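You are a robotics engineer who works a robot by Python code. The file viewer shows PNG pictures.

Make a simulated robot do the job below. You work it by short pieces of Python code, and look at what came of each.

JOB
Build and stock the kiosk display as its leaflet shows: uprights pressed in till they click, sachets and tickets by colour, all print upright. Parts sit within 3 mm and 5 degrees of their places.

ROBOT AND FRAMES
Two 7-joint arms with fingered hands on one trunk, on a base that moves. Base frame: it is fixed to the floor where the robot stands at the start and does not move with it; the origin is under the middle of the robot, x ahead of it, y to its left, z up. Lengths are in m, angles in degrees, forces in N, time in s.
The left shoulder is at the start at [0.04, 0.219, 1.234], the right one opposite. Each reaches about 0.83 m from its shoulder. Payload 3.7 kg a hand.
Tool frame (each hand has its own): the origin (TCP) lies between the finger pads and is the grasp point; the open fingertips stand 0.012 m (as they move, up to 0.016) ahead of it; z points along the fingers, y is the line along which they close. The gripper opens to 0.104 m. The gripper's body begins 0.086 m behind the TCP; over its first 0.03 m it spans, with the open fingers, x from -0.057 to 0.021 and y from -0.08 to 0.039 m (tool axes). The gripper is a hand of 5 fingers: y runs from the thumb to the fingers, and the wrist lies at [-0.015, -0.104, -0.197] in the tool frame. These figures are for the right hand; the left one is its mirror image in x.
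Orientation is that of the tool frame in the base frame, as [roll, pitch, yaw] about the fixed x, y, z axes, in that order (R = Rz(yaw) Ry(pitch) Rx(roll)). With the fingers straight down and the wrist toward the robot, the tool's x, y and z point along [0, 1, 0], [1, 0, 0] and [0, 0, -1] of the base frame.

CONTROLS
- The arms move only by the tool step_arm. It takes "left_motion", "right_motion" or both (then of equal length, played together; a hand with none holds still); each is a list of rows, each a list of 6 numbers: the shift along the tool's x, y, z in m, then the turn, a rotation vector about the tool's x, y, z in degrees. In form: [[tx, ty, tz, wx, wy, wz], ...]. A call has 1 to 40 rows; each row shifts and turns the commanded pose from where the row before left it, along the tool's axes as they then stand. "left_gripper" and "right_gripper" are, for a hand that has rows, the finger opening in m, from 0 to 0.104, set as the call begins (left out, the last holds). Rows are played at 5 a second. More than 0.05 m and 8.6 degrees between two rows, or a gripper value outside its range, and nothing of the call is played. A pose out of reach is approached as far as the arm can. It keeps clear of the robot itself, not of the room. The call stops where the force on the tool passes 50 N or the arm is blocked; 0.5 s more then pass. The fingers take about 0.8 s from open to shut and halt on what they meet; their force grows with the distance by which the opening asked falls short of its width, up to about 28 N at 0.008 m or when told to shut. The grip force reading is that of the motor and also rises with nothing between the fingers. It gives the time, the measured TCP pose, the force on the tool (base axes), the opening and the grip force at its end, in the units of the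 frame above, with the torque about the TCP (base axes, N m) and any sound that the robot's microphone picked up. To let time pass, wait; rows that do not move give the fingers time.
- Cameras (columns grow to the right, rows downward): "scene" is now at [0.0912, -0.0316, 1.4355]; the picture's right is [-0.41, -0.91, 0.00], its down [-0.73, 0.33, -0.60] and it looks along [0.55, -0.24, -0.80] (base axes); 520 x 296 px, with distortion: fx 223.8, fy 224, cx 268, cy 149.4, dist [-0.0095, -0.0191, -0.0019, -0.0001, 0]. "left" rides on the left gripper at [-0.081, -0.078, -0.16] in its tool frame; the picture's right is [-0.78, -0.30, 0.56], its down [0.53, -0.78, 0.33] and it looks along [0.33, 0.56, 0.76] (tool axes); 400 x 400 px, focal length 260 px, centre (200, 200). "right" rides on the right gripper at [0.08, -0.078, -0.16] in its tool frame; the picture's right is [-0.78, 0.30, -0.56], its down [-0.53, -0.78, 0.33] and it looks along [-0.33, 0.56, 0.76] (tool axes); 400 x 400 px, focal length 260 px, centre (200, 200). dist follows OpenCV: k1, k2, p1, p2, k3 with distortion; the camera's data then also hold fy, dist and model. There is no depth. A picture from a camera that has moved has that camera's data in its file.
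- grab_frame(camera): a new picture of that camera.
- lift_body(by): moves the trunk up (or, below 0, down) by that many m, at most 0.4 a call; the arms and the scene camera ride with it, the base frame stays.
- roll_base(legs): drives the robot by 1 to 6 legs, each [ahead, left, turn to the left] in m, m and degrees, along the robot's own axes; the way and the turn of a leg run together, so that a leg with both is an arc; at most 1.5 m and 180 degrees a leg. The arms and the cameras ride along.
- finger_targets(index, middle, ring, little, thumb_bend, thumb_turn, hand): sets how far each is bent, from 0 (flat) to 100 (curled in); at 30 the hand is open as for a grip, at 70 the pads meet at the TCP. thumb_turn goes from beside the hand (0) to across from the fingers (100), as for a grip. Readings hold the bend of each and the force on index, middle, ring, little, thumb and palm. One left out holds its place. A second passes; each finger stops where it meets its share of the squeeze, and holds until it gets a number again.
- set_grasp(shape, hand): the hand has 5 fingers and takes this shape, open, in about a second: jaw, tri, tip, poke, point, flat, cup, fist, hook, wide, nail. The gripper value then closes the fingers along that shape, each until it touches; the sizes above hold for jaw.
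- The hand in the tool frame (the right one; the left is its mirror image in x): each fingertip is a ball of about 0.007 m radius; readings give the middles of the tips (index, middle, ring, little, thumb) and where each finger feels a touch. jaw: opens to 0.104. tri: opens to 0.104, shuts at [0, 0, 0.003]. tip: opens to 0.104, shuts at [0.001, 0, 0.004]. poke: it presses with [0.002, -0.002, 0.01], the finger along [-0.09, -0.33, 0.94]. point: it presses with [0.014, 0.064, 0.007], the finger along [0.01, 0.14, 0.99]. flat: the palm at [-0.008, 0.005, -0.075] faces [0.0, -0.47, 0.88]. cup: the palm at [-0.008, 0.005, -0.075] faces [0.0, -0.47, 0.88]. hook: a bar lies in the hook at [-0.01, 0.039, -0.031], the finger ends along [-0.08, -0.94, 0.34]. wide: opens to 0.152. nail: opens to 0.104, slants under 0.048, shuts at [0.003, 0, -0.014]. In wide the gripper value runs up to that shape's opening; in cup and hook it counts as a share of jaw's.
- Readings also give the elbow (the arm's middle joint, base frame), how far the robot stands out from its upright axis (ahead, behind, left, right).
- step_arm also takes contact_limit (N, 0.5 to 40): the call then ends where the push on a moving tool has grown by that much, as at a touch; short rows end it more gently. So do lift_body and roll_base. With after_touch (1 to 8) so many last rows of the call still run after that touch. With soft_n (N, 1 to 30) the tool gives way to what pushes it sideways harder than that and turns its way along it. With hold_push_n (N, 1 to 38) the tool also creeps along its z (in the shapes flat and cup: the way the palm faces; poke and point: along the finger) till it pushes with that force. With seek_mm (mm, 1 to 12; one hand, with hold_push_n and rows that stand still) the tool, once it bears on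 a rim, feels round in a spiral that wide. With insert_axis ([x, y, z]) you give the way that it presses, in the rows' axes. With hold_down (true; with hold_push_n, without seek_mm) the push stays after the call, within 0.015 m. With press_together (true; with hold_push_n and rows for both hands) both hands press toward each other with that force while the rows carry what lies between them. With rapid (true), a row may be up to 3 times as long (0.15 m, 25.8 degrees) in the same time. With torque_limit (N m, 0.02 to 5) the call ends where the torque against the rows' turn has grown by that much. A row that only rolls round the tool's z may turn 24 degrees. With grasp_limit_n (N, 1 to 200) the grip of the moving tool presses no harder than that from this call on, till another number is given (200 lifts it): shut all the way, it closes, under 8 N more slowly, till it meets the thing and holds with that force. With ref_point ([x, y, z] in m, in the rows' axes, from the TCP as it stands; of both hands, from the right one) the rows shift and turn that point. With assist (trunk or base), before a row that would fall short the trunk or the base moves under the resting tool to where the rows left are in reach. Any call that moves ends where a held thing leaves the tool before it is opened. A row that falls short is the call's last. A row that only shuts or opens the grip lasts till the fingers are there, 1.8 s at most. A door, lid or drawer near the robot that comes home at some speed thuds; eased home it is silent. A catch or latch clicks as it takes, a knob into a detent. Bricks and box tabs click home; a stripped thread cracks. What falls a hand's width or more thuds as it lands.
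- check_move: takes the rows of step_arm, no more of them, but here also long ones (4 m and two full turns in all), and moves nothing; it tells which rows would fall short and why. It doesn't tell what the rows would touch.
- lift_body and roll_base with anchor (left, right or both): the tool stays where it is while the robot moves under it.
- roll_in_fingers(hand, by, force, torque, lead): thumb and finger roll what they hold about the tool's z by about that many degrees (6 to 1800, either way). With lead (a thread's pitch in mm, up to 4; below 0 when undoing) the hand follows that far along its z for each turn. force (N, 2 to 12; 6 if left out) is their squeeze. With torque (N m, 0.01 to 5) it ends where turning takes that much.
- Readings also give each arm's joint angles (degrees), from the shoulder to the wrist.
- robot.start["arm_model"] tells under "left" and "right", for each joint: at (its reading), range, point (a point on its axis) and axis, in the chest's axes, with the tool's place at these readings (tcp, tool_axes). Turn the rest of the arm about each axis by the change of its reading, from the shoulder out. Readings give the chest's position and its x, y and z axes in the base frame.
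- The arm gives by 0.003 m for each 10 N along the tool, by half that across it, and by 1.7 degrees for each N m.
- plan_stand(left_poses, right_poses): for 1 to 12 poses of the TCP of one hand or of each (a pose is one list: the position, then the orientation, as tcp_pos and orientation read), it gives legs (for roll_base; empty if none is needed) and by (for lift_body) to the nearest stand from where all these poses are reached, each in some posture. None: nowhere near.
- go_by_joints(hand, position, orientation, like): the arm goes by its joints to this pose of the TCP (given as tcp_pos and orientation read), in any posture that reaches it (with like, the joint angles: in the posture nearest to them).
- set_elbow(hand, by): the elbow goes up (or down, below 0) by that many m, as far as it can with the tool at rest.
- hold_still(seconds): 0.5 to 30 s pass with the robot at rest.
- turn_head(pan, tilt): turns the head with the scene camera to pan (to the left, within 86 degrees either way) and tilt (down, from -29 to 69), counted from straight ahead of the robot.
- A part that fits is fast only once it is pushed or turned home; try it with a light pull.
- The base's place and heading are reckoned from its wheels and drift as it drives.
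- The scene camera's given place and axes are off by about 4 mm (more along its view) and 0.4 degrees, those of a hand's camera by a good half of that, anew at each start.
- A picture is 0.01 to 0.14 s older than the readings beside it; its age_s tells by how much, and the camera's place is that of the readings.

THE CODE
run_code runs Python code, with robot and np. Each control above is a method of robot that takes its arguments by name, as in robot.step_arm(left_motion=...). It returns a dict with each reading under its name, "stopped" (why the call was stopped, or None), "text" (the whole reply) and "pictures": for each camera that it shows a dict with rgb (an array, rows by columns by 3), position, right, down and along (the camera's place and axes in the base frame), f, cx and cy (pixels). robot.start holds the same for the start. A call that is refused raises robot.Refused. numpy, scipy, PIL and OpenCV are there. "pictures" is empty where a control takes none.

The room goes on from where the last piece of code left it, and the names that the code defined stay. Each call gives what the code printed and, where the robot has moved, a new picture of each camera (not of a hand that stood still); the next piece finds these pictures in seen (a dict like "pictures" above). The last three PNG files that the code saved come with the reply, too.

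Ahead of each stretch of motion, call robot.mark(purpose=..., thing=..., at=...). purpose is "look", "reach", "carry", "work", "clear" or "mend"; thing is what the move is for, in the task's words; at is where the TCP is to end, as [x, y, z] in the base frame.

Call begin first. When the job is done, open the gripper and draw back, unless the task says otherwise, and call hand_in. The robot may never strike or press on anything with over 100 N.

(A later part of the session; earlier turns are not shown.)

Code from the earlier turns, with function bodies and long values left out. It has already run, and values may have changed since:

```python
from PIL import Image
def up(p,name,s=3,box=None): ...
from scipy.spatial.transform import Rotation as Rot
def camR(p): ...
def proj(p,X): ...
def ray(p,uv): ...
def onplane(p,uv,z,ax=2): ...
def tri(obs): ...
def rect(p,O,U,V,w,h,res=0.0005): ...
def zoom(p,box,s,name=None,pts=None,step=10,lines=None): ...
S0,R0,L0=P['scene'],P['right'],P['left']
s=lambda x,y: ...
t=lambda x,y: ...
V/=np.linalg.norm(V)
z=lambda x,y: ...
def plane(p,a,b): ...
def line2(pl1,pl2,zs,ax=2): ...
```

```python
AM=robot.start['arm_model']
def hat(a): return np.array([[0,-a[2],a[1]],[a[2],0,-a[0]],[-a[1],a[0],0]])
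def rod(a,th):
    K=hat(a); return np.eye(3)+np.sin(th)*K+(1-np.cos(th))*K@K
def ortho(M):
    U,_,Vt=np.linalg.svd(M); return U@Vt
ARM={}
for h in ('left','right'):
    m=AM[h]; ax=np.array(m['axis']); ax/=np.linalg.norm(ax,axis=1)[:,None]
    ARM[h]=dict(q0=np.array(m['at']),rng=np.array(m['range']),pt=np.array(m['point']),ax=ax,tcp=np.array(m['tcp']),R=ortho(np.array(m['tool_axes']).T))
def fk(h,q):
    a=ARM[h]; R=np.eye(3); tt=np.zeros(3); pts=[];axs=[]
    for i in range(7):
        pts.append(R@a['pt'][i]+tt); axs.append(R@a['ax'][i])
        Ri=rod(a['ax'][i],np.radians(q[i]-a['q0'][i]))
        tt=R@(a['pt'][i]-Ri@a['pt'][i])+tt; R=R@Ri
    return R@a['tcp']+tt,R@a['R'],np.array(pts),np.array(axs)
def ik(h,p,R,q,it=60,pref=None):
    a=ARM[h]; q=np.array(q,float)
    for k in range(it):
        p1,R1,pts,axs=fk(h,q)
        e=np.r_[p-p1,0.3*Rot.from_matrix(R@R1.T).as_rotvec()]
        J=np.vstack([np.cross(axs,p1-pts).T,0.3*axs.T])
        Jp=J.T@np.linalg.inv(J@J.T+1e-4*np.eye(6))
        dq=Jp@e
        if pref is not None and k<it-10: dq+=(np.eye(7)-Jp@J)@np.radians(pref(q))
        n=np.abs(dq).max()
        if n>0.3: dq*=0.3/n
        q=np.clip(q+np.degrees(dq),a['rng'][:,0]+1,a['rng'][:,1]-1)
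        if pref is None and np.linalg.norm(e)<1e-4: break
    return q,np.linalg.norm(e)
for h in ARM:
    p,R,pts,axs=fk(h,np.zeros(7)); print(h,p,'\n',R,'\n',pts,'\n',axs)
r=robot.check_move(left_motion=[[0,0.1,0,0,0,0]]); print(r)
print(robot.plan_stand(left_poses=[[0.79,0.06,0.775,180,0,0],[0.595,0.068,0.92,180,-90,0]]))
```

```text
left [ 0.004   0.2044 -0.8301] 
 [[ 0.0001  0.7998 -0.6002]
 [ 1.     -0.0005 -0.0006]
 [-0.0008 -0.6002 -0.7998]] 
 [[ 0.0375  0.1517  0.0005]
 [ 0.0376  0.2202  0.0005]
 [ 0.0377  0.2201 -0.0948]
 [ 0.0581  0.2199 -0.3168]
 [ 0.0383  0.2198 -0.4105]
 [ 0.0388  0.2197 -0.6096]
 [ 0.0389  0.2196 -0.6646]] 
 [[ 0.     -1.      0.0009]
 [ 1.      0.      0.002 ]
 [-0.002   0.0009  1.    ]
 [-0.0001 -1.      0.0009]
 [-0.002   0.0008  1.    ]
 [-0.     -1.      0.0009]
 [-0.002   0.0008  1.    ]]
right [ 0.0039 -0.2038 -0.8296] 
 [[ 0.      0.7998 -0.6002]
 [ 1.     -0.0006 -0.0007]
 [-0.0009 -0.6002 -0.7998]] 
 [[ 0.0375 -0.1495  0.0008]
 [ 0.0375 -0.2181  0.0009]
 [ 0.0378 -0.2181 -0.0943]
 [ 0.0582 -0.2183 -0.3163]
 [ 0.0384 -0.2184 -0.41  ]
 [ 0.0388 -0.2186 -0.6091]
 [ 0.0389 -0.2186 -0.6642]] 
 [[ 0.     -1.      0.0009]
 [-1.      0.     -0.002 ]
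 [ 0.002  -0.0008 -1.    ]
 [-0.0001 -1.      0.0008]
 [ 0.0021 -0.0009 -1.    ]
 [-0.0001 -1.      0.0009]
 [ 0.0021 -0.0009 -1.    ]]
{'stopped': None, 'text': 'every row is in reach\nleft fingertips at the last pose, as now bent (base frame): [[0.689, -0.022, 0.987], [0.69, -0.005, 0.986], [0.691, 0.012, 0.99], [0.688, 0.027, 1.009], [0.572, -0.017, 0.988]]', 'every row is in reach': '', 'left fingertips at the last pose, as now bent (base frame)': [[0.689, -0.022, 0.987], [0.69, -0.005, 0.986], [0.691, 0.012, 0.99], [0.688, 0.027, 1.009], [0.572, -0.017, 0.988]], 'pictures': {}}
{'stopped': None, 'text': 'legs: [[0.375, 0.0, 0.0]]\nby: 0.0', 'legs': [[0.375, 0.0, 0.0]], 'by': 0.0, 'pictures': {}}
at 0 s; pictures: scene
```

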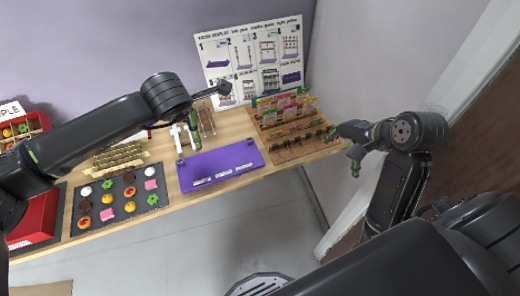

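```python
c=lambda x,y:(90+x/6,30+y/6)
T_=[('hook1 top',(750,868),(290,553)),('hook2 top',(820,846),(428,663)),('hook3 top',(887,825),(558,763)),('peg1 tip',(790,965),(158,732)),('peg2 tip',(862,940),(317,846)),('peg3 tip',(930,915),(459,946)),('peg6 tip',(1125,845),(837,1216)),
('tick y TL',(727,797),(397,452)),('tick y TR',(793,778),(533,560)),('tick p TL',(847,763),(626,640)),('tick p TR',(915,745),(745,740)),
('green TL',(680,672),(570,178)),('green TR',(765,648),(730,335)),('pink TL',(806,635),(800,392)),('pink TR',(887,613),(940,530)),('yel TL',(925,598),(1000,583)),('yel TR',(1005,577),(1130,700)),
('byel TL',(645,608),(645,92)),('byel TR',(726,586),(783,230)),('bpink TL',(768,575),(850,285)),('bpink TR',(847,553),(978,415)),('bgreen TL',(885,540),(1030,475)),('bgreen TR',(962,522),(1157,588)),('green BL',(678,765),(448,365))]
for n,a,b in T_:
    X,e=tri([(S0,s(*a)),(R0,c(*b))]); print(n,X,e)
print('hdr TL',tri([(S0,s(610,595)),(L0,(220+965/7,280/7))]))
print('hdr BL',onplane(L0,(220+990/7,475/7),0.759))
print('hdr TR',onplane(S0,s(910,517),0.81))
```

```text
hook1 top [ 0.5415 -0.2596  0.7871] [array([-0.03,  0.43]), array([ 0.87, -0.49])]
hook2 top [ 0.5388 -0.306   0.7878] [array([-0.07,  0.5 ]), array([ 1.01, -0.52])]
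hook3 top [ 0.537  -0.3518  0.788 ] [array([-0.1 ,  0.43]), array([ 0.91, -0.37])]
peg1 tip [ 0.479  -0.2574  0.7698] [array([0.01, 0.04]), array([ 0.12, -0.06])]
peg2 tip [ 0.4799 -0.3067  0.7658] [array([0.01, 0.06]), array([ 0.14, -0.08])]
peg3 tip [ 0.4804 -0.3546  0.7637] [array([0.  , 0.15]), array([ 0.29, -0.19])]
peg6 tip [ 0.5079 -0.5328  0.7128] [array([ 0.02, -0.05]), array([-0.07,  0.02])]
tick y TL [ 0.5959 -0.2684  0.7903] [array([-0.13,  0.66]), array([ 1.36, -0.61])]
tick y TR [ 0.6004 -0.3178  0.7836] [array([-0.07,  0.22]), array([ 0.5 , -0.15])]
tick p TL [ 0.5963 -0.3547  0.7854] [array([-0.1 ,  0.27]), array([ 0.61, -0.15])]
tick p TR [ 0.5932 -0.4039  0.7851] [array([-0.05,  0.09]), array([ 0.24, -0.01])]
green TL [ 0.6552 -0.2634  0.8525] [array([ 0.06, -0.15]), array([-0.31,  0.12])]
green TR [ 0.6611 -0.3252  0.8448] [array([ 0.15, -0.27]), array([-0.62,  0.13])]
pink TL [ 0.6557 -0.3511  0.8501] [array([ 0.1 , -0.16]), array([-0.36,  0.07])]
pink TR [ 0.6602 -0.4137  0.8432] [array([ 0.28, -0.32]), array([-0.83, -0.02])]
yel TL [ 0.6625 -0.4425  0.8428] [array([ 0.06, -0.07]), array([-0.16,  0.01])]
yel TR [ 0.6566 -0.501   0.8458] [array([ 0.32, -0.23]), array([-0.71, -0.19])]
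byel TL [ 0.7226 -0.2675  0.8483] [array([ 0.04, -0.08]), array([-0.16,  0.07])]
byel TR [ 0.7233 -0.3256  0.8459] [array([ 0.03, -0.06]), array([-0.11,  0.05])]
bpink TL [ 0.7137 -0.3514  0.8534] [array([ 0.  , -0.01]), array([0.01, 0.04])]
bpink TR [ 0.7179 -0.4127  0.8484] [array([ 0.02, -0.03]), array([-0.06,  0.03])]
bgreen TL [ 0.7243 -0.4446  0.8428] [array([-0.27,  0.27]), array([0.75, 0.11])]
bgreen TR [ 0.7171 -0.5029  0.8469] [array([ 0.22, -0.17]), array([-0.5 , -0.11])]
green BL [ 0.6605 -0.2636  0.7662] [array([ 0.26, -0.84]), array([-1.69,  0.62])]
hdr TL (array([ 0.7235, -0.2443,  0.8659]), [array([-0.02,  0.05]), array([ 0.03, -0.22])])
hdr BL [ 0.7717 -0.2707  0.759 ]
hdr TR [ 0.7763 -0.4988  0.81  ]
at 0 s; pictures: none, as the robot has not moved
```

```python
def Rzy(zv,yv):
    zv=np.array(zv,float);zv/=np.linalg.norm(zv);yv=np.array(yv,float);yv-=zv*(yv@zv);yv/=np.linalg.norm(yv)
    return np.array([np.cross(yv,zv),yv,zv]).T
def Rz(a): return Rot.from_euler('z',a,degrees=True).as_matrix()
def Ry(a): return Rot.from_euler('y',a,degrees=True).as_matrix()
def Rx(a): return Rot.from_euler('x',a,degrees=True).as_matrix()
def down(yaw=0): return Rz(yaw)@Rzy([0,0,-1],[1,0,0])
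def side(a,sg): return Rzy([np.sin(np.radians(a)),0,-np.cos(np.radians(a))],[0,sg,0])
# analytic arm: all elbow swivels for a pose (chest frame)
Z={h:fk(h,np.zeros(7)) for h in ARM}
def sols(h,p,R,n=36):
    p0,R0_,pts,axs=Z[h]; sg=1 if h=='left' else -1
    Sh=pts[1];W0=pts[5];E0=pts[3]
    Rr=R@R0_.T; W=p-Rr@(p0-W0); d=np.linalg.norm(W-Sh)
    q4s=np.linspace(2,144,143); Ws=np.array([E0+rod(axs[3],np.radians(a))@(W0-E0) for a in q4s]) if h+'W' not in Z else Z[h+'W']; Z[h+'W']=Ws
    ds=np.linalg.norm(Ws-Sh,axis=1); k=np.argmax(ds)
    if d>ds[k] or d<ds[-1]: return []
    q4=np.interp(d,ds[k:][::-1],q4s[k:][::-1]); R4=rod(axs[3],np.radians(q4)); w=E0+R4@(W0-E0)-Sh
    u=(W-Sh)/d; w/=np.linalg.norm(w); c_=np.cross(w,u); Ra=rod(c_/np.linalg.norm(c_),np.arctan2(np.linalg.norm(c_),w@u))
    out=[]
    for ps in np.linspace(0,2*np.pi,n,endpoint=False):
        Rs=rod(u,ps)@Ra
        e=Rot.from_matrix(Rs).as_euler('YXZ',degrees=True)
        Rw=(Rs@R4).T@Rr; f=Rot.from_matrix(Rw).as_euler('ZYZ',degrees=True)
        for e_ in (e,np.array([e[0]+180,180-e[1],e[2]+180])):
          for f_ in (f,np.array([f[0]+180,-f[1],f[2]+180])):
            q=np.array([-e_[0],sg*e_[1],sg*e_[2],q4,sg*f_[0],-f_[1],sg*f_[2]]); q=(q+180)%360-180
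            m=np.min(np.minimum(q-ARM[h]['rng'][:,0],ARM[h]['rng'][:,1]-q))
            if m>0: out.append((q,m,Sh+Rs@(E0-Sh),W))
    return out
so=sols('right',ARM['right']['tcp'],ARM['right']['R']); print(len(so), [np.round(x[0]) for x in so[:3]], fk('right',so[0][0])[0])
so=sols('left',ARM['left']['tcp'],ARM['left']['R']); print(len(so), fk('left',so[0][0])[0])
poses=[('L U1pick',"left",[0.79,0.06,0.772],side(10,-1)),('L U2pick',"left",[0.79,0.005,0.772],side(10,-1)),
('L U1ins',"left",[0.595,0.068,0.92],side(100,-1)),('L U2ins',"left",[0.595,-0.183,0.92],side(100,-1)),
('L barpick',"left",[0.77,-0.08,0.79],side(0,-1)),('L barpick15',"left",[0.77,-0.08,0.79],side(15,-1)),('L barplace',"left",[0.595,-0.058,1.02],down()),
('R hook1',"right",[0.54,-0.26,0.78],side(40,-1)),('R hook6',"right",[0.54,-0.49,0.78],side(40,-1)),
('R hookL lo',"right",[0.595,0.012,0.89],side(40,-1)),('R hookL up',"right",[0.595,0.012,1.02],side(40,-1)),('R hookR up',"right",[0.595,-0.128,1.02],side(40,-1)),
('L hook1',"left",[0.54,-0.26,0.78],side(50,-1)),('L hook3',"left",[0.54,-0.352,0.78],side(50,-1)),('L hookL up',"left",[0.595,0.012,1.02],side(50,-1)),
('R sach6',"right",[0.72,-0.472,0.83],side(50,-1)),('R sachL',"right",[0.53,0.012,0.86],side(50,-1)),('R sachLup',"right",[0.53,0.012,0.97],side(50,-1)),
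('L sachP',"left",[0.72,-0.383,0.83],side(50,-1)),
('R hdr',"right",[0.77,-0.38,0.80],down()),('R hdr pl',"right",[0.595,-0.058,1.12],down()),('R tick',"right",[0.503,0.012,0.79],down())]
def segd(a,b,c_):
    a=a[:2];b=b[:2];tt=np.clip((c_-a)@(b-a)/((b-a)@(b-a)+1e-9),0,1);return np.linalg.norm(a+tt*(b-a)-c_)
def evalstand(x,y,yaw,zc):
    C=np.array([x,y,zc]);Rc=Rz(yaw);res=[]
    for n,h,p,R in poses:
        so=sols(h,Rc.T@(np.array(p)-C),Rc.T@R)
        best=-1
        for q,m,E,W in so:
            Ew=Rc@E+C;Ww=Rc@W+C
            if abs(E[1])<0.2 and E[0]<0.2: continue
            if h=='right' and (segd(Ew,Ww,np.array([0.27,-0.41]))<0.08 or (Ew[1]<-0.34 and Ew[0]<0.3) or Ew[1]<-0.5): continue
            if Ew[2]<0.83 and Ew[0]>0.38: continue
            best=max(best,m)
        res.append(int(best))
    return res
print([p[0] for p in poses])
for x in (0.15,0.2,0.25):
  for y,yaw in ((0,0),(-0.03,0),(0,-10),(0,10)):
    for zc in (1.23,1.13,1.05):
        print(x,y,yaw,zc,' '.join('%3d'%v for v in evalstand(x,y,yaw,zc)))
```

```text
47 [array([  -4.,   14.,   35.,  143.,   34., -109.,   -8.]), array([   1.,    7.,   38.,  143.,   29., -114.,  -17.]), array([   1.,    7.,   38.,  143., -151.,  114.,  163.])] [ 0.3108 -0.3423 -0.2698]
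30 [ 0.5281 -0.0153 -0.2417]
['L U1pick', 'L U2pick', 'L U1ins', 'L U2ins', 'L barpick', 'L barpick15', 'L barplace', 'R hook1', 'R hook6', 'R hookL lo', 'R hookL up', 'R hookR up', 'L hook1', 'L hook3', 'L hookL up', 'R sach6', 'R sachL', 'R sachLup', 'L sachP', 'R hdr', 'R hdr pl', 'R tick']
0.15 0 0 1.23  -1  -1  36  24  -1  -1  30  33  22   7  10  15  10  -1  13  38   1   0  -1  52  25  29
0.15 0 0 1.13  18  -1  18  25  -1  19  30  16  24   9  10  20  11  -1  12  38   0   4  -1  66  34  22
0.15 0 0 1.05  34  27   7  24  -1  23  31   6  15   9  13  22  10  -1  16  39   3   8  -1  59  28  16
0.15 -0.03 0 1.23  -1  -1  36  29  -1  -1  33  30  19   6   6  18  15  -1  11  34   0  -1  -1  56  28  29
0.15 -0.03 0 1.13  21  12  17  31  -1  25  35  18  18   5   7  20  17  -1  10  35  -1   0  -1  65  35  26
0.15 -0.03 0 1.05  36  31   6  30  -1  29  35   8  11   7   9  20  15  -1  14  36  -1   4  -1  61  30  21
0.15 0 -10 1.23  19  -1  31  31  -1  30  30  34  26   3   3  21  18  -1   6  36  -1  -1  -1  33  33  30
0.15 0 -10 1.13  47  43  12  33  19  39  32  22  26   2   6  22  20   2   4  37  -1  -1  -1  52  38  27
0.15 0 -10 1.05  55  48   0  30  31  42  35  13  21   4   6  23  19   3   8  38  -1   3  -1  58  33  23
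0.15 0 10 1.23  -1  -1  42  16  -1  -1  21  28  24  14  13  14   1  -1  21  43   4   6  -1  64  17  29
0.15 0 10 1.13  -1  -1  24  18  -1  -1  21  10  20  14  17  14   3  -1  20  41   5   9  -1  65  26  16
0.15 0 10 1.05  -1  -1  14  16  -1  -1  21  -1  11  15  16  14   2  -1  24  34   8  10  -1  60  24  10
0.2 0 0 1.23  30  23  30  24  -1  22  27  27  27   6   7  15  10  -1   4  37  -1  -1  -1  69  16  28
0.2 0 0 1.13  43  36  11  25  18  30  30   9  18   7   9  13  11  -1   2  38  -1   0  -1  60  25  16
0.2 0 0 1.05  47  39  -1  22  23  32  31  -1   8   7  11  17   8  -1   7  30  -1   5  -1  55  24  10
0.2 -0.03 0 1.23  32  28  30  30  -1  28  24  29  17   2   5  17  15  -1   2  34  -1  -1  -1  69  19  25
0.2 -0.03 0 1.13  47  40  11  30  25  35  27  11   8   4   6  18  16  -1   0  35  -1  -1  -1  57  28  20
0.2 -0.03 0 1.05  50  43  -1  25  28  37  33   0   4   4   7  17  13  -1   5  28  -1   2  -1  41  28  15
0.2 0 -10 1.23  51  45  27  31  30  40  22  32  25   1   2  18  17  -1  -1  37  -1  -1  -1  57  23  28
0.2 0 -10 1.13  60  53   7  31  39  46  24  14  22   1   4  20  18   1  -1  38  -1  -1  -1  65  32  21
0.2 0 -10 1.05  58  56  -1  25  42  48  31   4  13   3   7  20  16   0   0  37  -1   1  -1  61  31  15
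0.2 0 10 1.23  -1  -1  35  18  -1  -1  20  23  21  12  11   8   3  -1  12  41   1   1  -1  63   8  24
0.2 0 10 1.13  23  14  16  18  -1  12  22   4  15  11  15   6   4  -1  10  32   1   5  -1  52  18  10
0.2 0 10 1.05  28  20   5  16  -1  15  23  -1   5  13  13  11   2  -1  14  24   4   8  -1  47  21   4
0.25 0 0 1.23  45  37  26  25  22  31  22  22  25   3   5   8   8  -1  -1  36  -1  -1  -1  59   7  24
0.25 0 0 1.13  52  44   6  24  30  36  24   3  13   4   8   6  10  -1  -1  28  -1  -1  -1  47  17  11
0.25 0 0 1.05  54  47  -1  18  32  38  29  -1   2   5   9  10   6  -1  -1  21  -1   2  -1  43  21   4
0.25 -0.03 0 1.23  48  42  25  30  28  36  17  24   6   0   2  12  13  -1  -1  33  -1  -1  -1  56  11  26
0.25 -0.03 0 1.13  55  48   5  29  35  41  19   5   9   1   4  11  15  -1  -1  26  -1  -1  -1  45  20  14
0.25 -0.03 0 1.05  57  51  -1  21  37  42  26  -1  -1   1   7  15  11  -1  -1  18  -1  -1  -1  32  25  10
0.25 0 -10 1.23  60  53  23  30  40  45  15  26  25  -1  -1  14  15  -1  -1  38  -1  -1  -1  68  14  28
0.25 0 -10 1.13  58  59   3  29  46  50  18   8  16  -1   2  12  15  -1  -1  35  -1  -1  -1  57  23  15
0.25 0 -10 1.05  52  55  -1  22  48  52  25  -1   6   1   7  16  12  -1  -1  28  -1  -1  -1  52  27   9
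0.25 0 10 1.23  27  19  29  17  -1  15  19  20  18   8   8   1   2  -1   2  38  -1  -1  -1  52   0  21
0.25 0 10 1.13  35  28  10  19  12  21  21   0  11   8  13   0   4  -1   1  23  -1   0  -1  40  11   6
0.25 0 10 1.05  38  31  -1  13  15  23  23  -1   0  10  11   5   0  -1   5  15  -1   6  -1  36  18  -1
at 0 s; pictures: none, as the robot has not moved
```

```python
from scipy.spatial.transform import Slerp
from scipy.interpolate import PchipInterpolator
ST=dict(robot.start); PICS=[]
def upd(r,keep=True):
    for k,v in r.items():
        if k not in('pictures','text'): ST[k]=v
    for k,p in r.get('pictures',{}).items():
        p=dict(p);p['cam']=k;p['t']=ST['time_s']
        if k!='scene': p['tcp']=pose(k)
        p['id']=len(PICS);PICS.append(p)
    return r
def pose(h): return np.array(ST[h+'_tcp_pos'],float),Rot.from_euler('xyz',ST[h+'_orientation'],degrees=True).as_matrix()
def last(cam): return [p for p in PICS if p['cam']==cam][-1]
def snap(cam):
    r=robot.grab_frame(camera=cam); upd(r); return last(cam)
def path(h,wps,v=0.16,w=32,blend=0.03,start=None,ease=True,nmin=1):
    p0,R0_=start if start is not None else pose(h)
    Ps=[p0];Rs=[R0_]
    for p,R in wps: Ps.append(np.array(p,float));Rs.append(Rs[-1] if R is None else R)
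    Ps=np.array(Ps);RR=Rot.from_matrix(Rs)
    L=np.array([max(np.linalg.norm(Ps[i+1]-Ps[i])/v,np.degrees((RR[i].inv()*RR[i+1]).magnitude())/w,1e-4) for i in range(len(Ps)-1)])
    U=np.r_[0,np.cumsum(L)]; sl=Slerp(U,RR)
    def at(u):
        p=np.array([np.interp(u,U,Ps[:,k]) for k in range(3)]);R=sl(np.clip(u,0,U[-1]))
        for i in range(1,len(U)-1):
            b=min(blend/v,0.45*L[i-1],0.45*L[i])
            if abs(u-U[i])<b:
                s_=(u-U[i]+b)/(2*b)
                A=np.array([np.interp(U[i]-b,U,Ps[:,k]) for k in range(3)]);B=np.array([np.interp(U[i]+b,U,Ps[:,k]) for k in range(3)])
                p=(1-s_)**2*A+2*s_*(1-s_)*Ps[i]+s_**2*B
                a_=(RR[i].inv()*sl(U[i]-b)).as_rotvec();b_=(RR[i].inv()*sl(U[i]+b)).as_rotvec()
                R=RR[i]*Rot.from_rotvec((1-s_)**2*a_+s_**2*b_)
        return p,R.as_matrix()
    ta=min(0.5,U[-1]) if ease else 0
    T=U[-1]+ta; n=max(nmin,int(np.ceil(T/0.2)))
    us=[]
    for tt in np.linspace(0,T,n+1)[1:]:
        if ta>0 and tt<ta: us.append(tt*tt/(2*ta))
        elif ta>0 and tt>T-ta: us.append(U[-1]-(T-tt)**2/(2*ta))
        else: us.append(tt-ta/2)
    return [(p0,R0_)]+[at(u) for u in us]
def rows(ps):
    return [[float(x) for x in np.r_[ps[i][1].T@(ps[i+1][0]-ps[i][0]),Rot.from_matrix(ps[i][1].T@ps[i+1][1]).as_rotvec(degrees=True)]] for i in range(len(ps)-1)]
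def chest(): return np.array(ST['chest position']),ortho(np.array(ST['chest axes']).T)
def simarm(h,ps,q=None):
    C,Rc=chest(); q=np.array(ST[h+'_joint angles']) if q is None else q; out=[]
    for p,R in ps:
        q,e=ik(h,Rc.T@(p-C),Rc.T@R,q); pts=fk(h,q)[2]
        out.append((q,e,Rc@pts[3]+C,Rc@pts[5]+C))
    return out
def chk(h,wps,show=4,**k):
    ps=path(h,wps,**k); rw=rows(ps); print(len(rw),'rows:',robot.check_move(**{h+'_motion':rw[:40]})['text'].split('\n'+h+' fingertips')[0])
    o=simarm(h,ps)
    for i in sorted(set(np.linspace(0,len(o)-1,show).astype(int))): print('  q',np.round(o[i][0]),'e%.3f'%o[i][1],'E',o[i][2].round(3),'W',o[i][3].round(3))
def rep(h,r=None):
    print(h,'t',ST['time_s'],'stop:',ST.get('stopped'),'p',ST[h+'_tcp_pos'],'o',ST[h+'_orientation'],'F',ST[h+'_contact_force'],'M',ST[h+'_ft_torque'],'w',ST[h+'_width'],'g',ST[h+'_grip_force'],'ff',ST[h+'_finger forces'],'\n   q',ST[h+'_joint angles'],'E',ST[h+'_elbow'])
    if r is not None:
        for l in r['text'].split('\n'):
            if not l.startswith(('left_','right_','time_s','trunk tr','robot x','stands out','chest ','head pan','at ')): print('   >>',l)
def go(h,wps,grip=None,v=0.16,w=32,blend=0.03,ease=True,nmin=1,still=0,**kw):
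    rw=rows(path(h,wps,v=v,w=w,blend=blend,ease=ease,nmin=nmin))+[[0.]*6]*still
    assert len(rw)<=40,len(rw)
    a={h+'_motion':rw}
    if grip is not None: a[h+'_gripper']=grip
    r=upd(robot.step_arm(**a,**kw)); rep(h,r); return r
def mark(purpose,thing,at): robot.mark(purpose=purpose,thing=thing,at=[round(float(x),4) for x in at])
upd(robot.start)
chk('right',[([0.37,-0.255,0.95],down())])
```

```text
6 rows: every row is in reach
  q [   1.    6.   38.  143.   28. -114.  -18.] e0.000 E [ 0.064 -0.267  0.921] W [ 0.21  -0.36   1.159]
  q [   2.    5.   32.  143.   23. -113.  -16.] e0.001 E [ 0.069 -0.256  0.92 ] W [ 0.223 -0.34   1.156]
  q [   4.    1.   19.  142.   12. -110.  -11.] e0.000 E [ 0.081 -0.231  0.92 ] W [ 0.253 -0.29   1.15 ]
  q [   5.   -1.   13.  140.    7. -108.   -9.] e0.000 E [ 0.086 -0.221  0.92 ] W [ 0.266 -0.27   1.147]
at 0 s; pictures: scene
```

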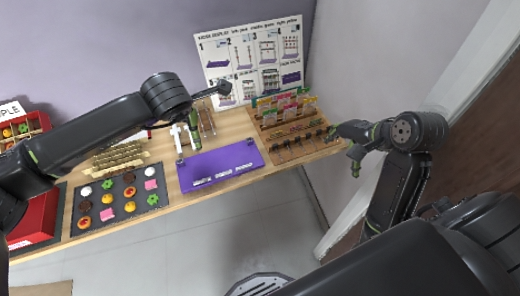

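```python
mark('clear','door post beside the right arm',[0.37,-0.255,0.95])
go('right',[([0.37,-0.255,0.95],down())],v=0.12)
print(ST['stands out'])
```

```text
right t 2.5 stop: None p [0.3695, -0.2545, 0.951] o [-179.8, -0.1, 90.0] F [-0.2, -0.6, -0.7] M [0.0, -0.02, -0.02] w 0.1035 g 0.1 ff [0.0, 0.0, 0.1, 0.0, 0.0, 0.0] 
   q [2.5, 14.9, 6.1, 140.8, 16.5, -106.0, 8.1] E [0.075, -0.304, 0.9286]
   >> right joints allow a turn about the tool's z of: [50.0, -240.0]
[0.608, 0.288, 0.339, 0.364]
at 2 s; pictures: scene, right
```

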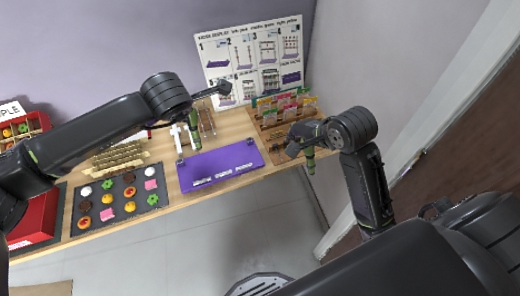

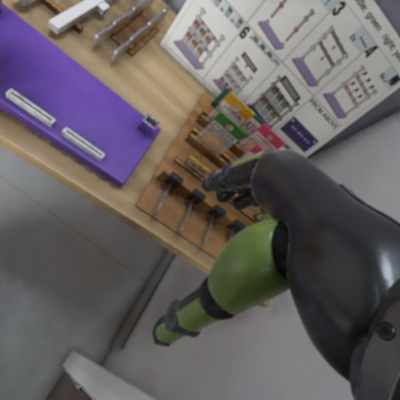

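```python
upd({'pictures':{k:v for k,v in seen.items()}})
R1=last('right');S1=last('scene')
for uv in [(74,352),(64,363)]: print(onplane(R1,uv,0))
for x in (0.17,0.22):
  for y,yaw in ((0.04,-5),(0.05,-10),(0.08,-5),(0.08,-15),(0.12,-10),(0.12,-20)):
    for zc in (1.23,1.15):
        print(x,y,yaw,zc,' '.join('%3d'%v for v in evalstand(x,y,yaw,zc)))
print([p[0] for p in poses])
up(R1,'a.png',3)
```

```text
[ 0.252 -0.416  0.   ]
[ 0.214  -0.4028  0.    ]
0.17 0.04 -5 1.23  11  -1  33  20  -1  13  26  32  31   8  11  15   5  -1  10  44   0   1  -1  46  22  30
0.17 0.04 -5 1.15  39  30  18  22  -1  25  28  18  31  10  11  17   8  -1   8  46   0   4  -1  59  28  19
0.17 0.05 -10 1.23  32  20  31  22  -1  24  29  35  38   7   9  16   8  -1   7  47   0   0  -1  34  25  31
0.17 0.05 -10 1.15  48  39  16  24   7  32  31  21  31   8  11  20  10  -1   5  42  -1   2  -1  50  32  21
0.17 0.08 -5 1.23  -1  -1  36  12  -1  -1  22  32  42  13  15  14  -1  -1  14  51   5   5  -1  36  19  26
0.17 0.08 -5 1.15  33  22  21  14  -1  15  21  18  37  15  16  13  -1  -1  12  56   5   8  -1  51  26  15
0.17 0.08 -15 1.23  40  30  31  20  -1  28  29  37  39   8  10  20   5  -1   7  48   1   1  -1  -1  28  31
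0.17 0.08 -15 1.15  52  44  16  22  22  35  29  24  39   8  13  21   8  -1   5  52   0   4  -1  31  34  21
0.17 0.12 -10 1.23  13  -1  37   8  -1  -1  20  35  51  15  18  16  -1  -1  16  52  14   8  -1  -1  22  25
0.17 0.12 -10 1.15  37  25  22  11  -1  16  20  21  46  17  19  14  -1  -1  14  57   7  10  -1  30  29  14
0.17 0.12 -20 1.23  45  34  32  17  -1  29  28  41  46  11  12  19   1  -1   9  41  14   3  -1  -1  31  31
0.17 0.12 -20 1.15  55  46  17  19  23  36  27  28  47  10  15  22   5  -1   7  53   3   6  -1  -1  37  21
0.22 0.04 -5 1.23  43  34  28  19  13  27  24  26  30   7   8  10   4  -1   1  45  -1  -1  -1  64  12  24
0.22 0.04 -5 1.15  49  41  12  21  25  32  26  11  25   8  10   8   7  -1  -1  44  -1   0  -1  66  19  12
0.22 0.05 -10 1.23  50  41  27  20  24  34  27  28  37   5   8  12   7  -1  -1  49  -1  -1  -1  56  15  25
0.22 0.05 -10 1.15  56  48  11  22  32  38  27  13  29   6   9  10   8  -1  -1  44  -1  -1  -1  68  22  14
0.22 0.08 -5 1.23  37  27  31  12  -1  19  18  26  41  10  12   6  -1  -1   7  53   7   1  -1  57   9  19
0.22 0.08 -5 1.15  43  34  15  13  15  25  20  11  31  11  15   4  -1  -1   5  49   1   4  -1  68  17   8
0.22 0.08 -15 1.23  53  45  28  18  28  36  25  30  39   6   9  13   4  -1   0  49   0  -1  -1  42  17  24
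0.22 0.08 -15 1.15  59  51  12  20  35  41  26  16  36   7  11  11   6  -1  -1  49  -1   0  -1  56  24  13
0.22 0.12 -10 1.23  39  29  33   7  -1  19  16  29  51  12  14   6  -1  -1   9  55  20   4  -1  40  12  19
0.22 0.12 -10 1.15  45  36  17  10  16  25  18  14  40  13  17   4  -1  -1   7  58   4   7  -1  54  19   7
0.22 0.12 -20 1.23  55  46  29  15  29  36  23  34  47   9  11  13   0  -1   3  50  19   1  -1  -1  20  23
0.22 0.12 -20 1.15  60  52  14  17  36  41  25  20  45  10  15  12   3  -1   1  55   1   3  -1  36  26  12
['L U1pick', 'L U2pick', 'L U1ins', 'L U2ins', 'L barpick', 'L barpick15', 'L barplace', 'R hook1', 'R hook6', 'R hookL lo', 'R hookL up', 'R hookR up', 'L hook1', 'L hook3', 'L hookL up', 'R sach6', 'R sachL', 'R sachLup', 'L sachP', 'R hdr', 'R hdr pl', 'R tick']
at 2 s; pictures: a.png
```

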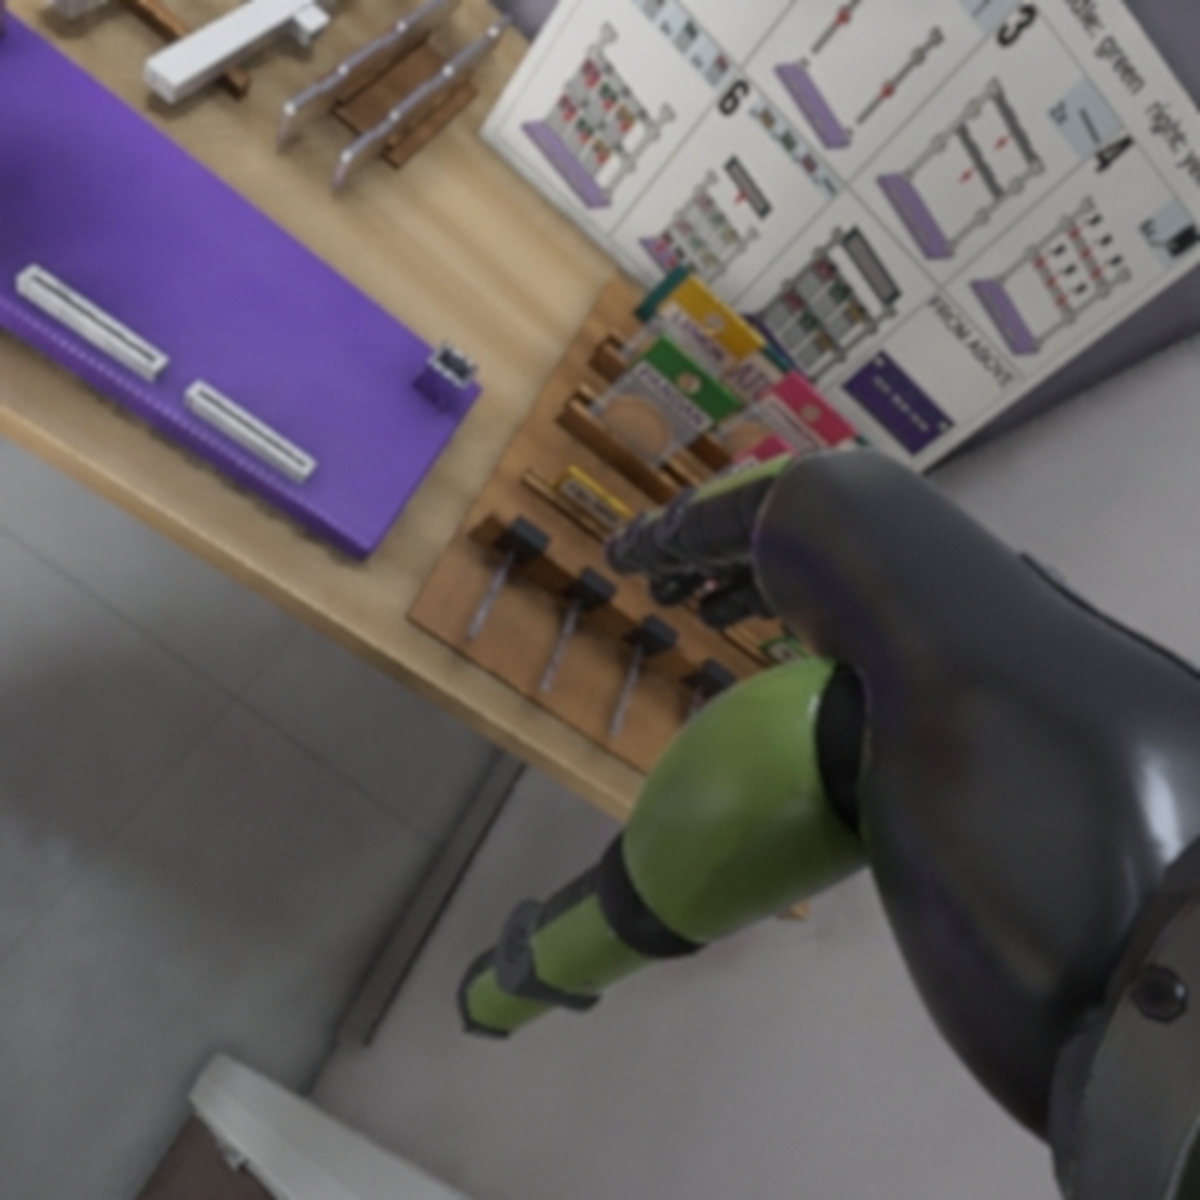

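```python
for zz in (0,0.2,0.4): print(zz,onplane(S1,(72,281),zz),onplane(S1,(10,286),zz), onplane(S1,(72,295),zz))
print('L',[onplane(L0,(163,394),zz) for zz in (0,0.2,0.4)])
print(tri([(S1,(72,280)),(L0,(163.5,393))]))
print('base rim',[onplane(S1,(262,273),zz) for zz in (0.2,0.3,0.4)])
```

```text
0 [0.6647 0.9407 0.    ] [0.7618 1.3487 0.    ] [0.5872 0.9405 0.    ]
0.2 [0.5848 0.8052 0.2   ] [0.6684 1.1564 0.2   ] [0.5181 0.805  0.2   ]
0.4 [0.5049 0.6698 0.4   ] [0.575  0.9641 0.4   ] [0.449  0.6696 0.4   ]
L [array([0.475 , 0.9475, 0.    ]), array([0.4713, 0.7656, 0.2   ]), array([0.4676, 0.5836, 0.4   ])]
(array([0.4854, 0.6303, 0.3971]), [array([10.01,  2.25]), array([-11.7 ,  -1.72])])
base rim [array([ 0.2554, -0.0725,  0.2   ]), array([ 0.2421, -0.0692,  0.3   ]), array([ 0.2288, -0.0659,  0.4   ])]
at 2 s; pictures: none, as the robot has not moved
```

```python
# arc: displacement in the start frame = integral of the turning body velocity
th=np.radians(-13); M=np.array([[np.sin(th)/th,-(1-np.cos(th))/th],[(1-np.cos(th))/th,np.sin(th)/th]])
leg=np.linalg.solve(M,[0.20,0.08]); print(leg)
pL=np.array([0.2,0.08,0])+Rz(-13)@pose('left')[0]
mark('reach','uprights',pL)
r=upd(robot.roll_base(legs=[[float(leg[0]),float(leg[1]),-13]])); rep('left',r); rep('right'); print(ST['robot x, y, heading'],ST['chest position'],ST['stands out'])
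```

```text
[0.1901 0.1023]
left t 4.8 stop: None p [0.719, -0.0534, 0.9885] o [180.0, -0.2, 77.0] F [-0.5, 1.1, -0.6] M [-0.02, -0.03, 0.01] w 0.1035 g 0.0 ff [0.1, 0.0, 0.0, 0.0, 0.0, 0.0] 
   q [77.5, 14.6, -83.0, 93.9, -138.0, 86.5, -102.3] E [0.6039, 0.2756, 1.1691]
right t 4.8 stop: None p [0.5071, -0.2491, 0.9529] o [179.9, 0.1, 77.0] F [-0.2, 0.6, 0.4] M [-0.03, -0.02, -0.03] w 0.1035 g 0.0 ff [0.0, 0.0, 0.0, 0.0, 0.0, 0.0] 
   q [2.2, 15.0, 6.0, 141.1, 16.2, -105.7, 8.1] E [0.204, -0.2277, 0.9291]
[0.2048, 0.0862, -12.8] [0.2089, 0.0812, 1.234] [0.608, 0.287, 0.339, 0.364]
at 5 s; pictures: scene, right, left
```

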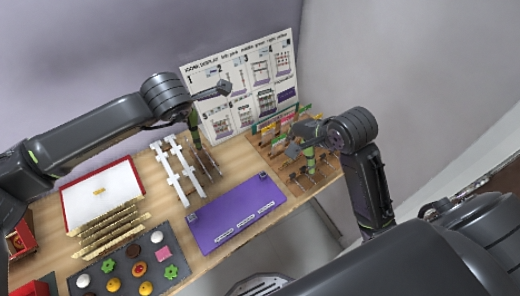

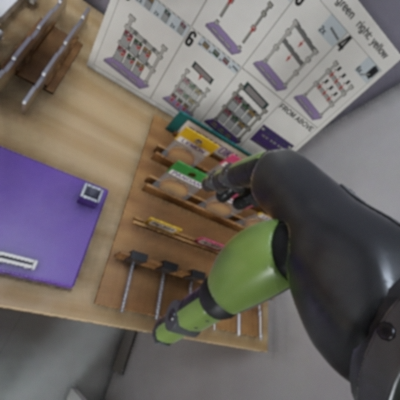

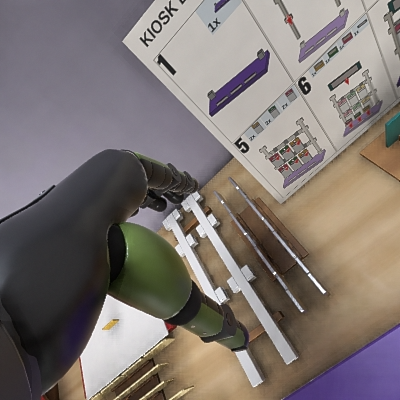

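```python
def take():
    upd({'pictures':{k:v for k,v in seen.items()}})
take();L2=last('left');R2=last('right');S2=last('scene')
O=np.array([0.9109,-0.105,1.055])
Image.fromarray(rect(L2,O,[0,-1,0],V,0.36,0.32,0.0003)).save('a.png')
Image.fromarray(rect(R2,O,[0,-1,0],V,0.46,0.32,0.0004)).save('b.png')
zoom(L2,(155,165,345,400),6,'c.png')
```

```text
at 5 s; pictures: a.png, b.png, c.png
```

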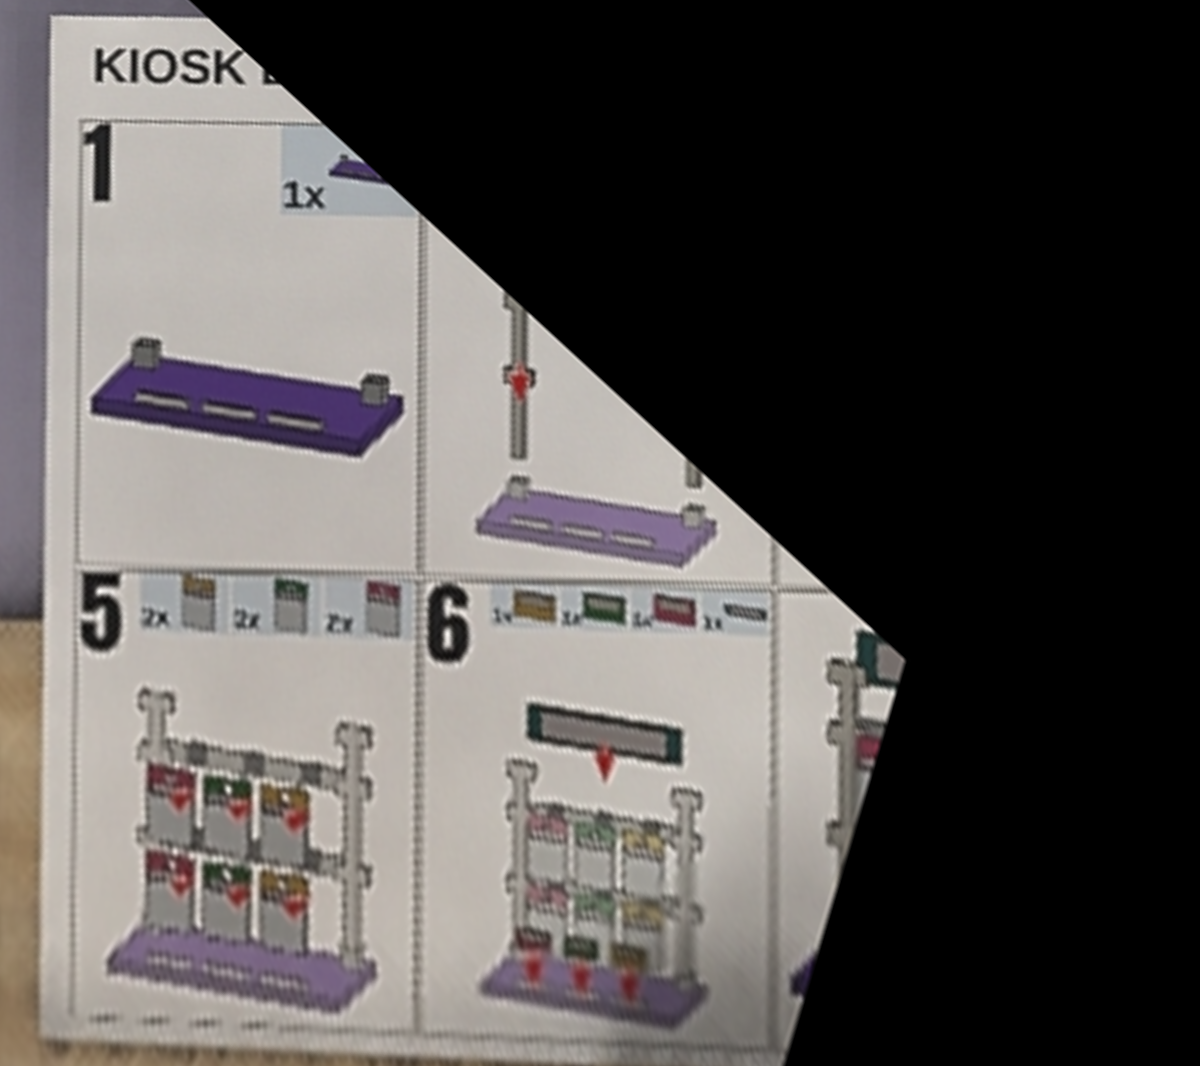

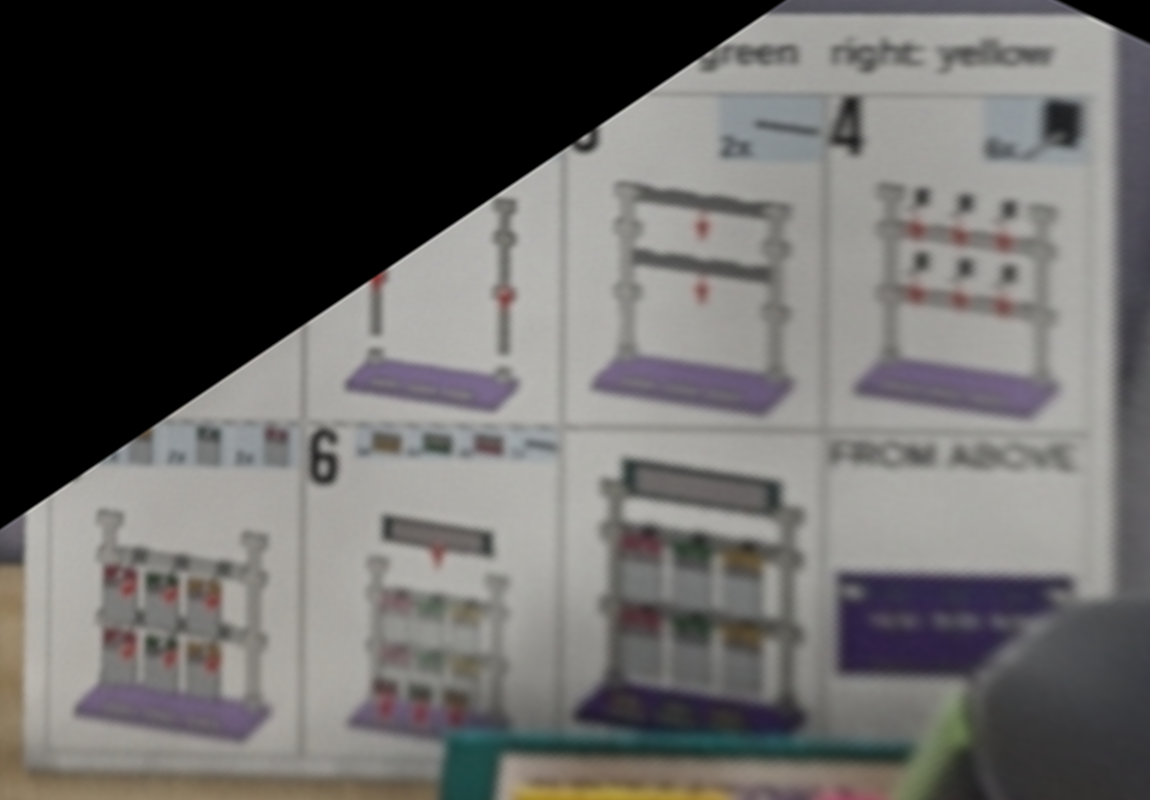

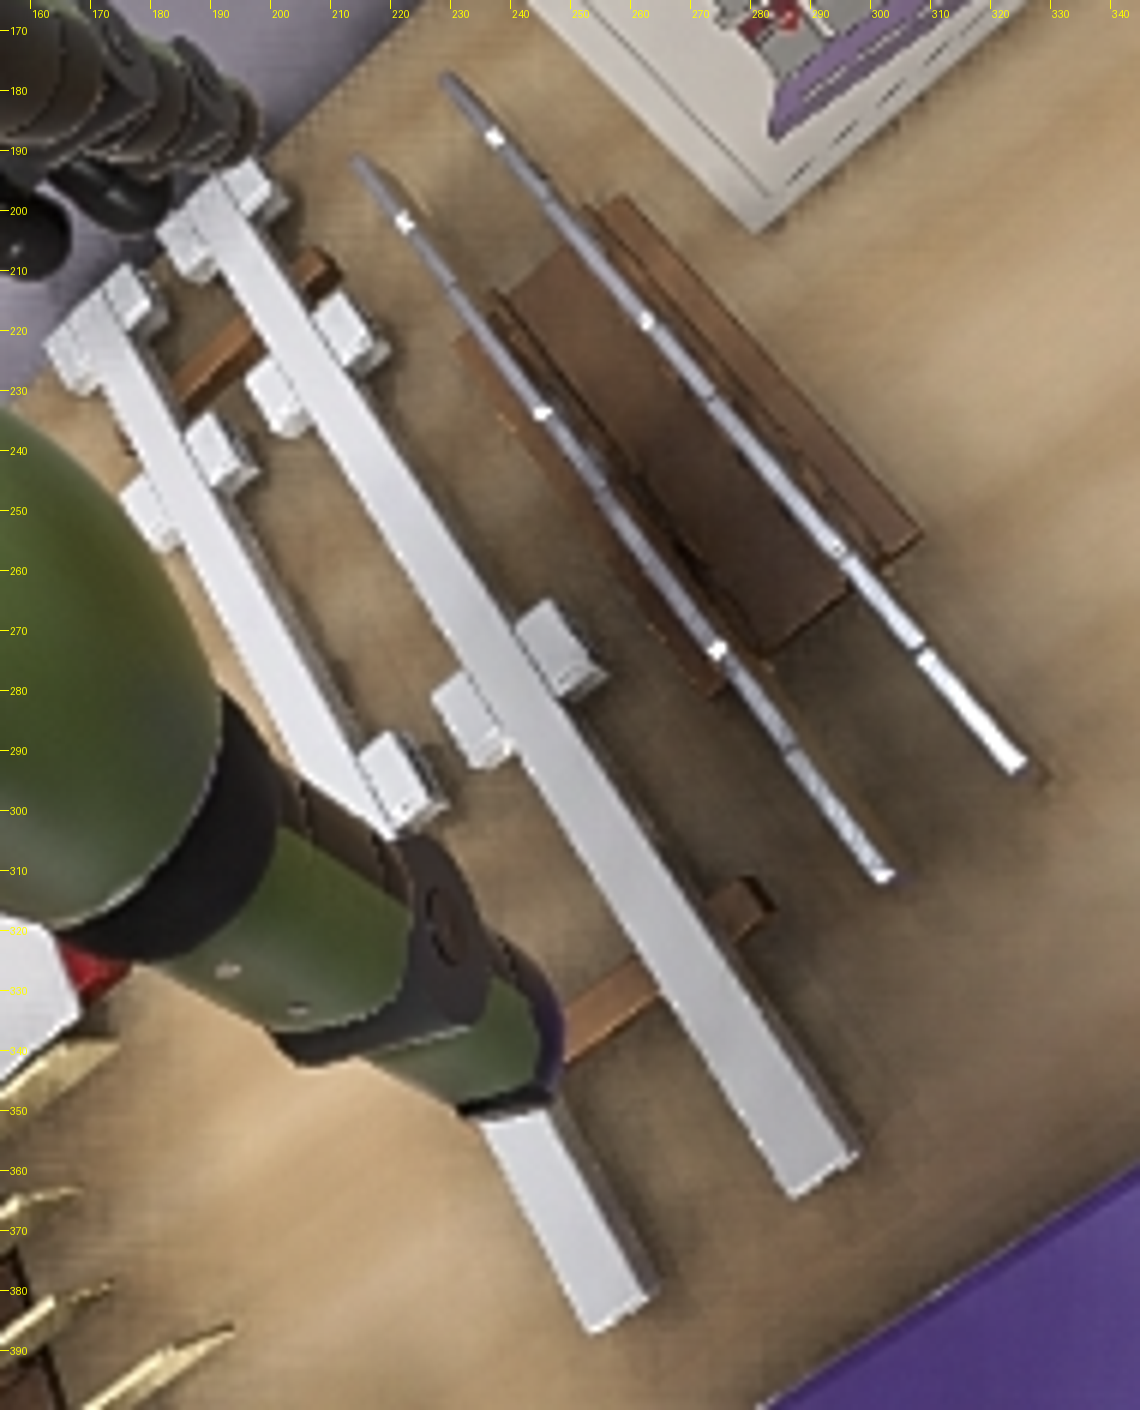

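```python
chk('left',[([0.755,-0.01,0.93],Ry(-12)@down(-62)),([0.785,0.058,0.84],side(8,-1))])
ps=path('left',[([0.79,0.058,0.772],side(8,-1)),([0.79,0.058,0.86],side(8,-1)),([0.66,0.0,1.0],side(60,-1)),([0.595,-0.183,0.97],side(98,-1)),([0.595,-0.183,0.92],side(98,-1))],v=0.24,w=40,blend=0.01)
print(len(ps)); print(robot.check_move(left_motion=rows(ps))['text'])
for o in simarm('left',ps)[::4]: print(np.round(o[0]),round(o[1],4),o[2],o[3])
```

```text
15 rows: left hand would fall short: row 13 (row 13: joint 3, 5 at its end (1 is at the shoulder); short by 0.012 m and 3.0 degrees; another posture of the arm reaches the last pose; with assist the robot looks for a place from which the rows are in reach)
  q [  77.   14.  -83.   94. -138.   86. -102.] e0.000 E [0.606 0.277 1.168] W [ 0.62  -0.016  1.186]
  q [  76.   23.  -87.   97. -139.   67. -123.] e0.000 E [0.602 0.326 1.163] W [0.641 0.036 1.152]
  q [  77.   32.  -95.   90. -122.   39. -165.] e0.000 E [0.594 0.372 1.168] W [0.694 0.104 1.103]
  q [  61.   25.  -70.   60.  -90.   53. -171.] e0.358 E [0.575 0.344 1.095] W [0.794 0.155 1.047]
28
left hand would fall short: row 9, 10, 11, 12, 23, 24, 25, 26, 27 (row 9: joint 7 at its end (1 is at the shoulder); short by 0.017 m and 5.0 degrees; another posture of the arm reaches the last pose; with assist the robot looks for a place from which the rows are in reach)
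left fingertips at the last pose, as now bent (base frame): [[0.598, -0.242, 0.917], [0.597, -0.243, 0.934], [0.59, -0.244, 0.95], [0.569, -0.241, 0.962], [0.596, -0.125, 0.922]]
[  77.   14.  -83.   94. -138.   86. -102.] 0.0 [0.6059 0.2767 1.1683] [ 0.6204 -0.0159  1.1858]
[  73.   24.  -88.   94. -138.   65. -123.] 0.0 [0.598  0.3311 1.1483] [0.6529 0.0438 1.1249]
[  76.   29. -106.   79. -111.   28. -171.] 0.0001 [0.5961 0.3566 1.1592] [0.7176 0.1187 1.0376]
[  58.   21.  -66.   50.  -90.   53. -171.] 0.4005 [0.5714 0.3198 1.0807] [0.8058 0.1554 1.0163]
[  91.   36. -117.  105. -141.   28. -164.] 0.0 [0.594  0.3952 1.2283] [0.6458 0.1372 1.0983]
[  95.   22. -124.  130. -163.   75. -139.] 0.1161 [0.6107 0.3223 1.2495] [0.4817 0.0979 1.1112]
[  93.  -22. -146.   98. -163.  102. -121.] 0.1523 [0.5489 0.0958 1.2322] [ 0.4495 -0.029   0.9859]
at 5 s; pictures: scene
```

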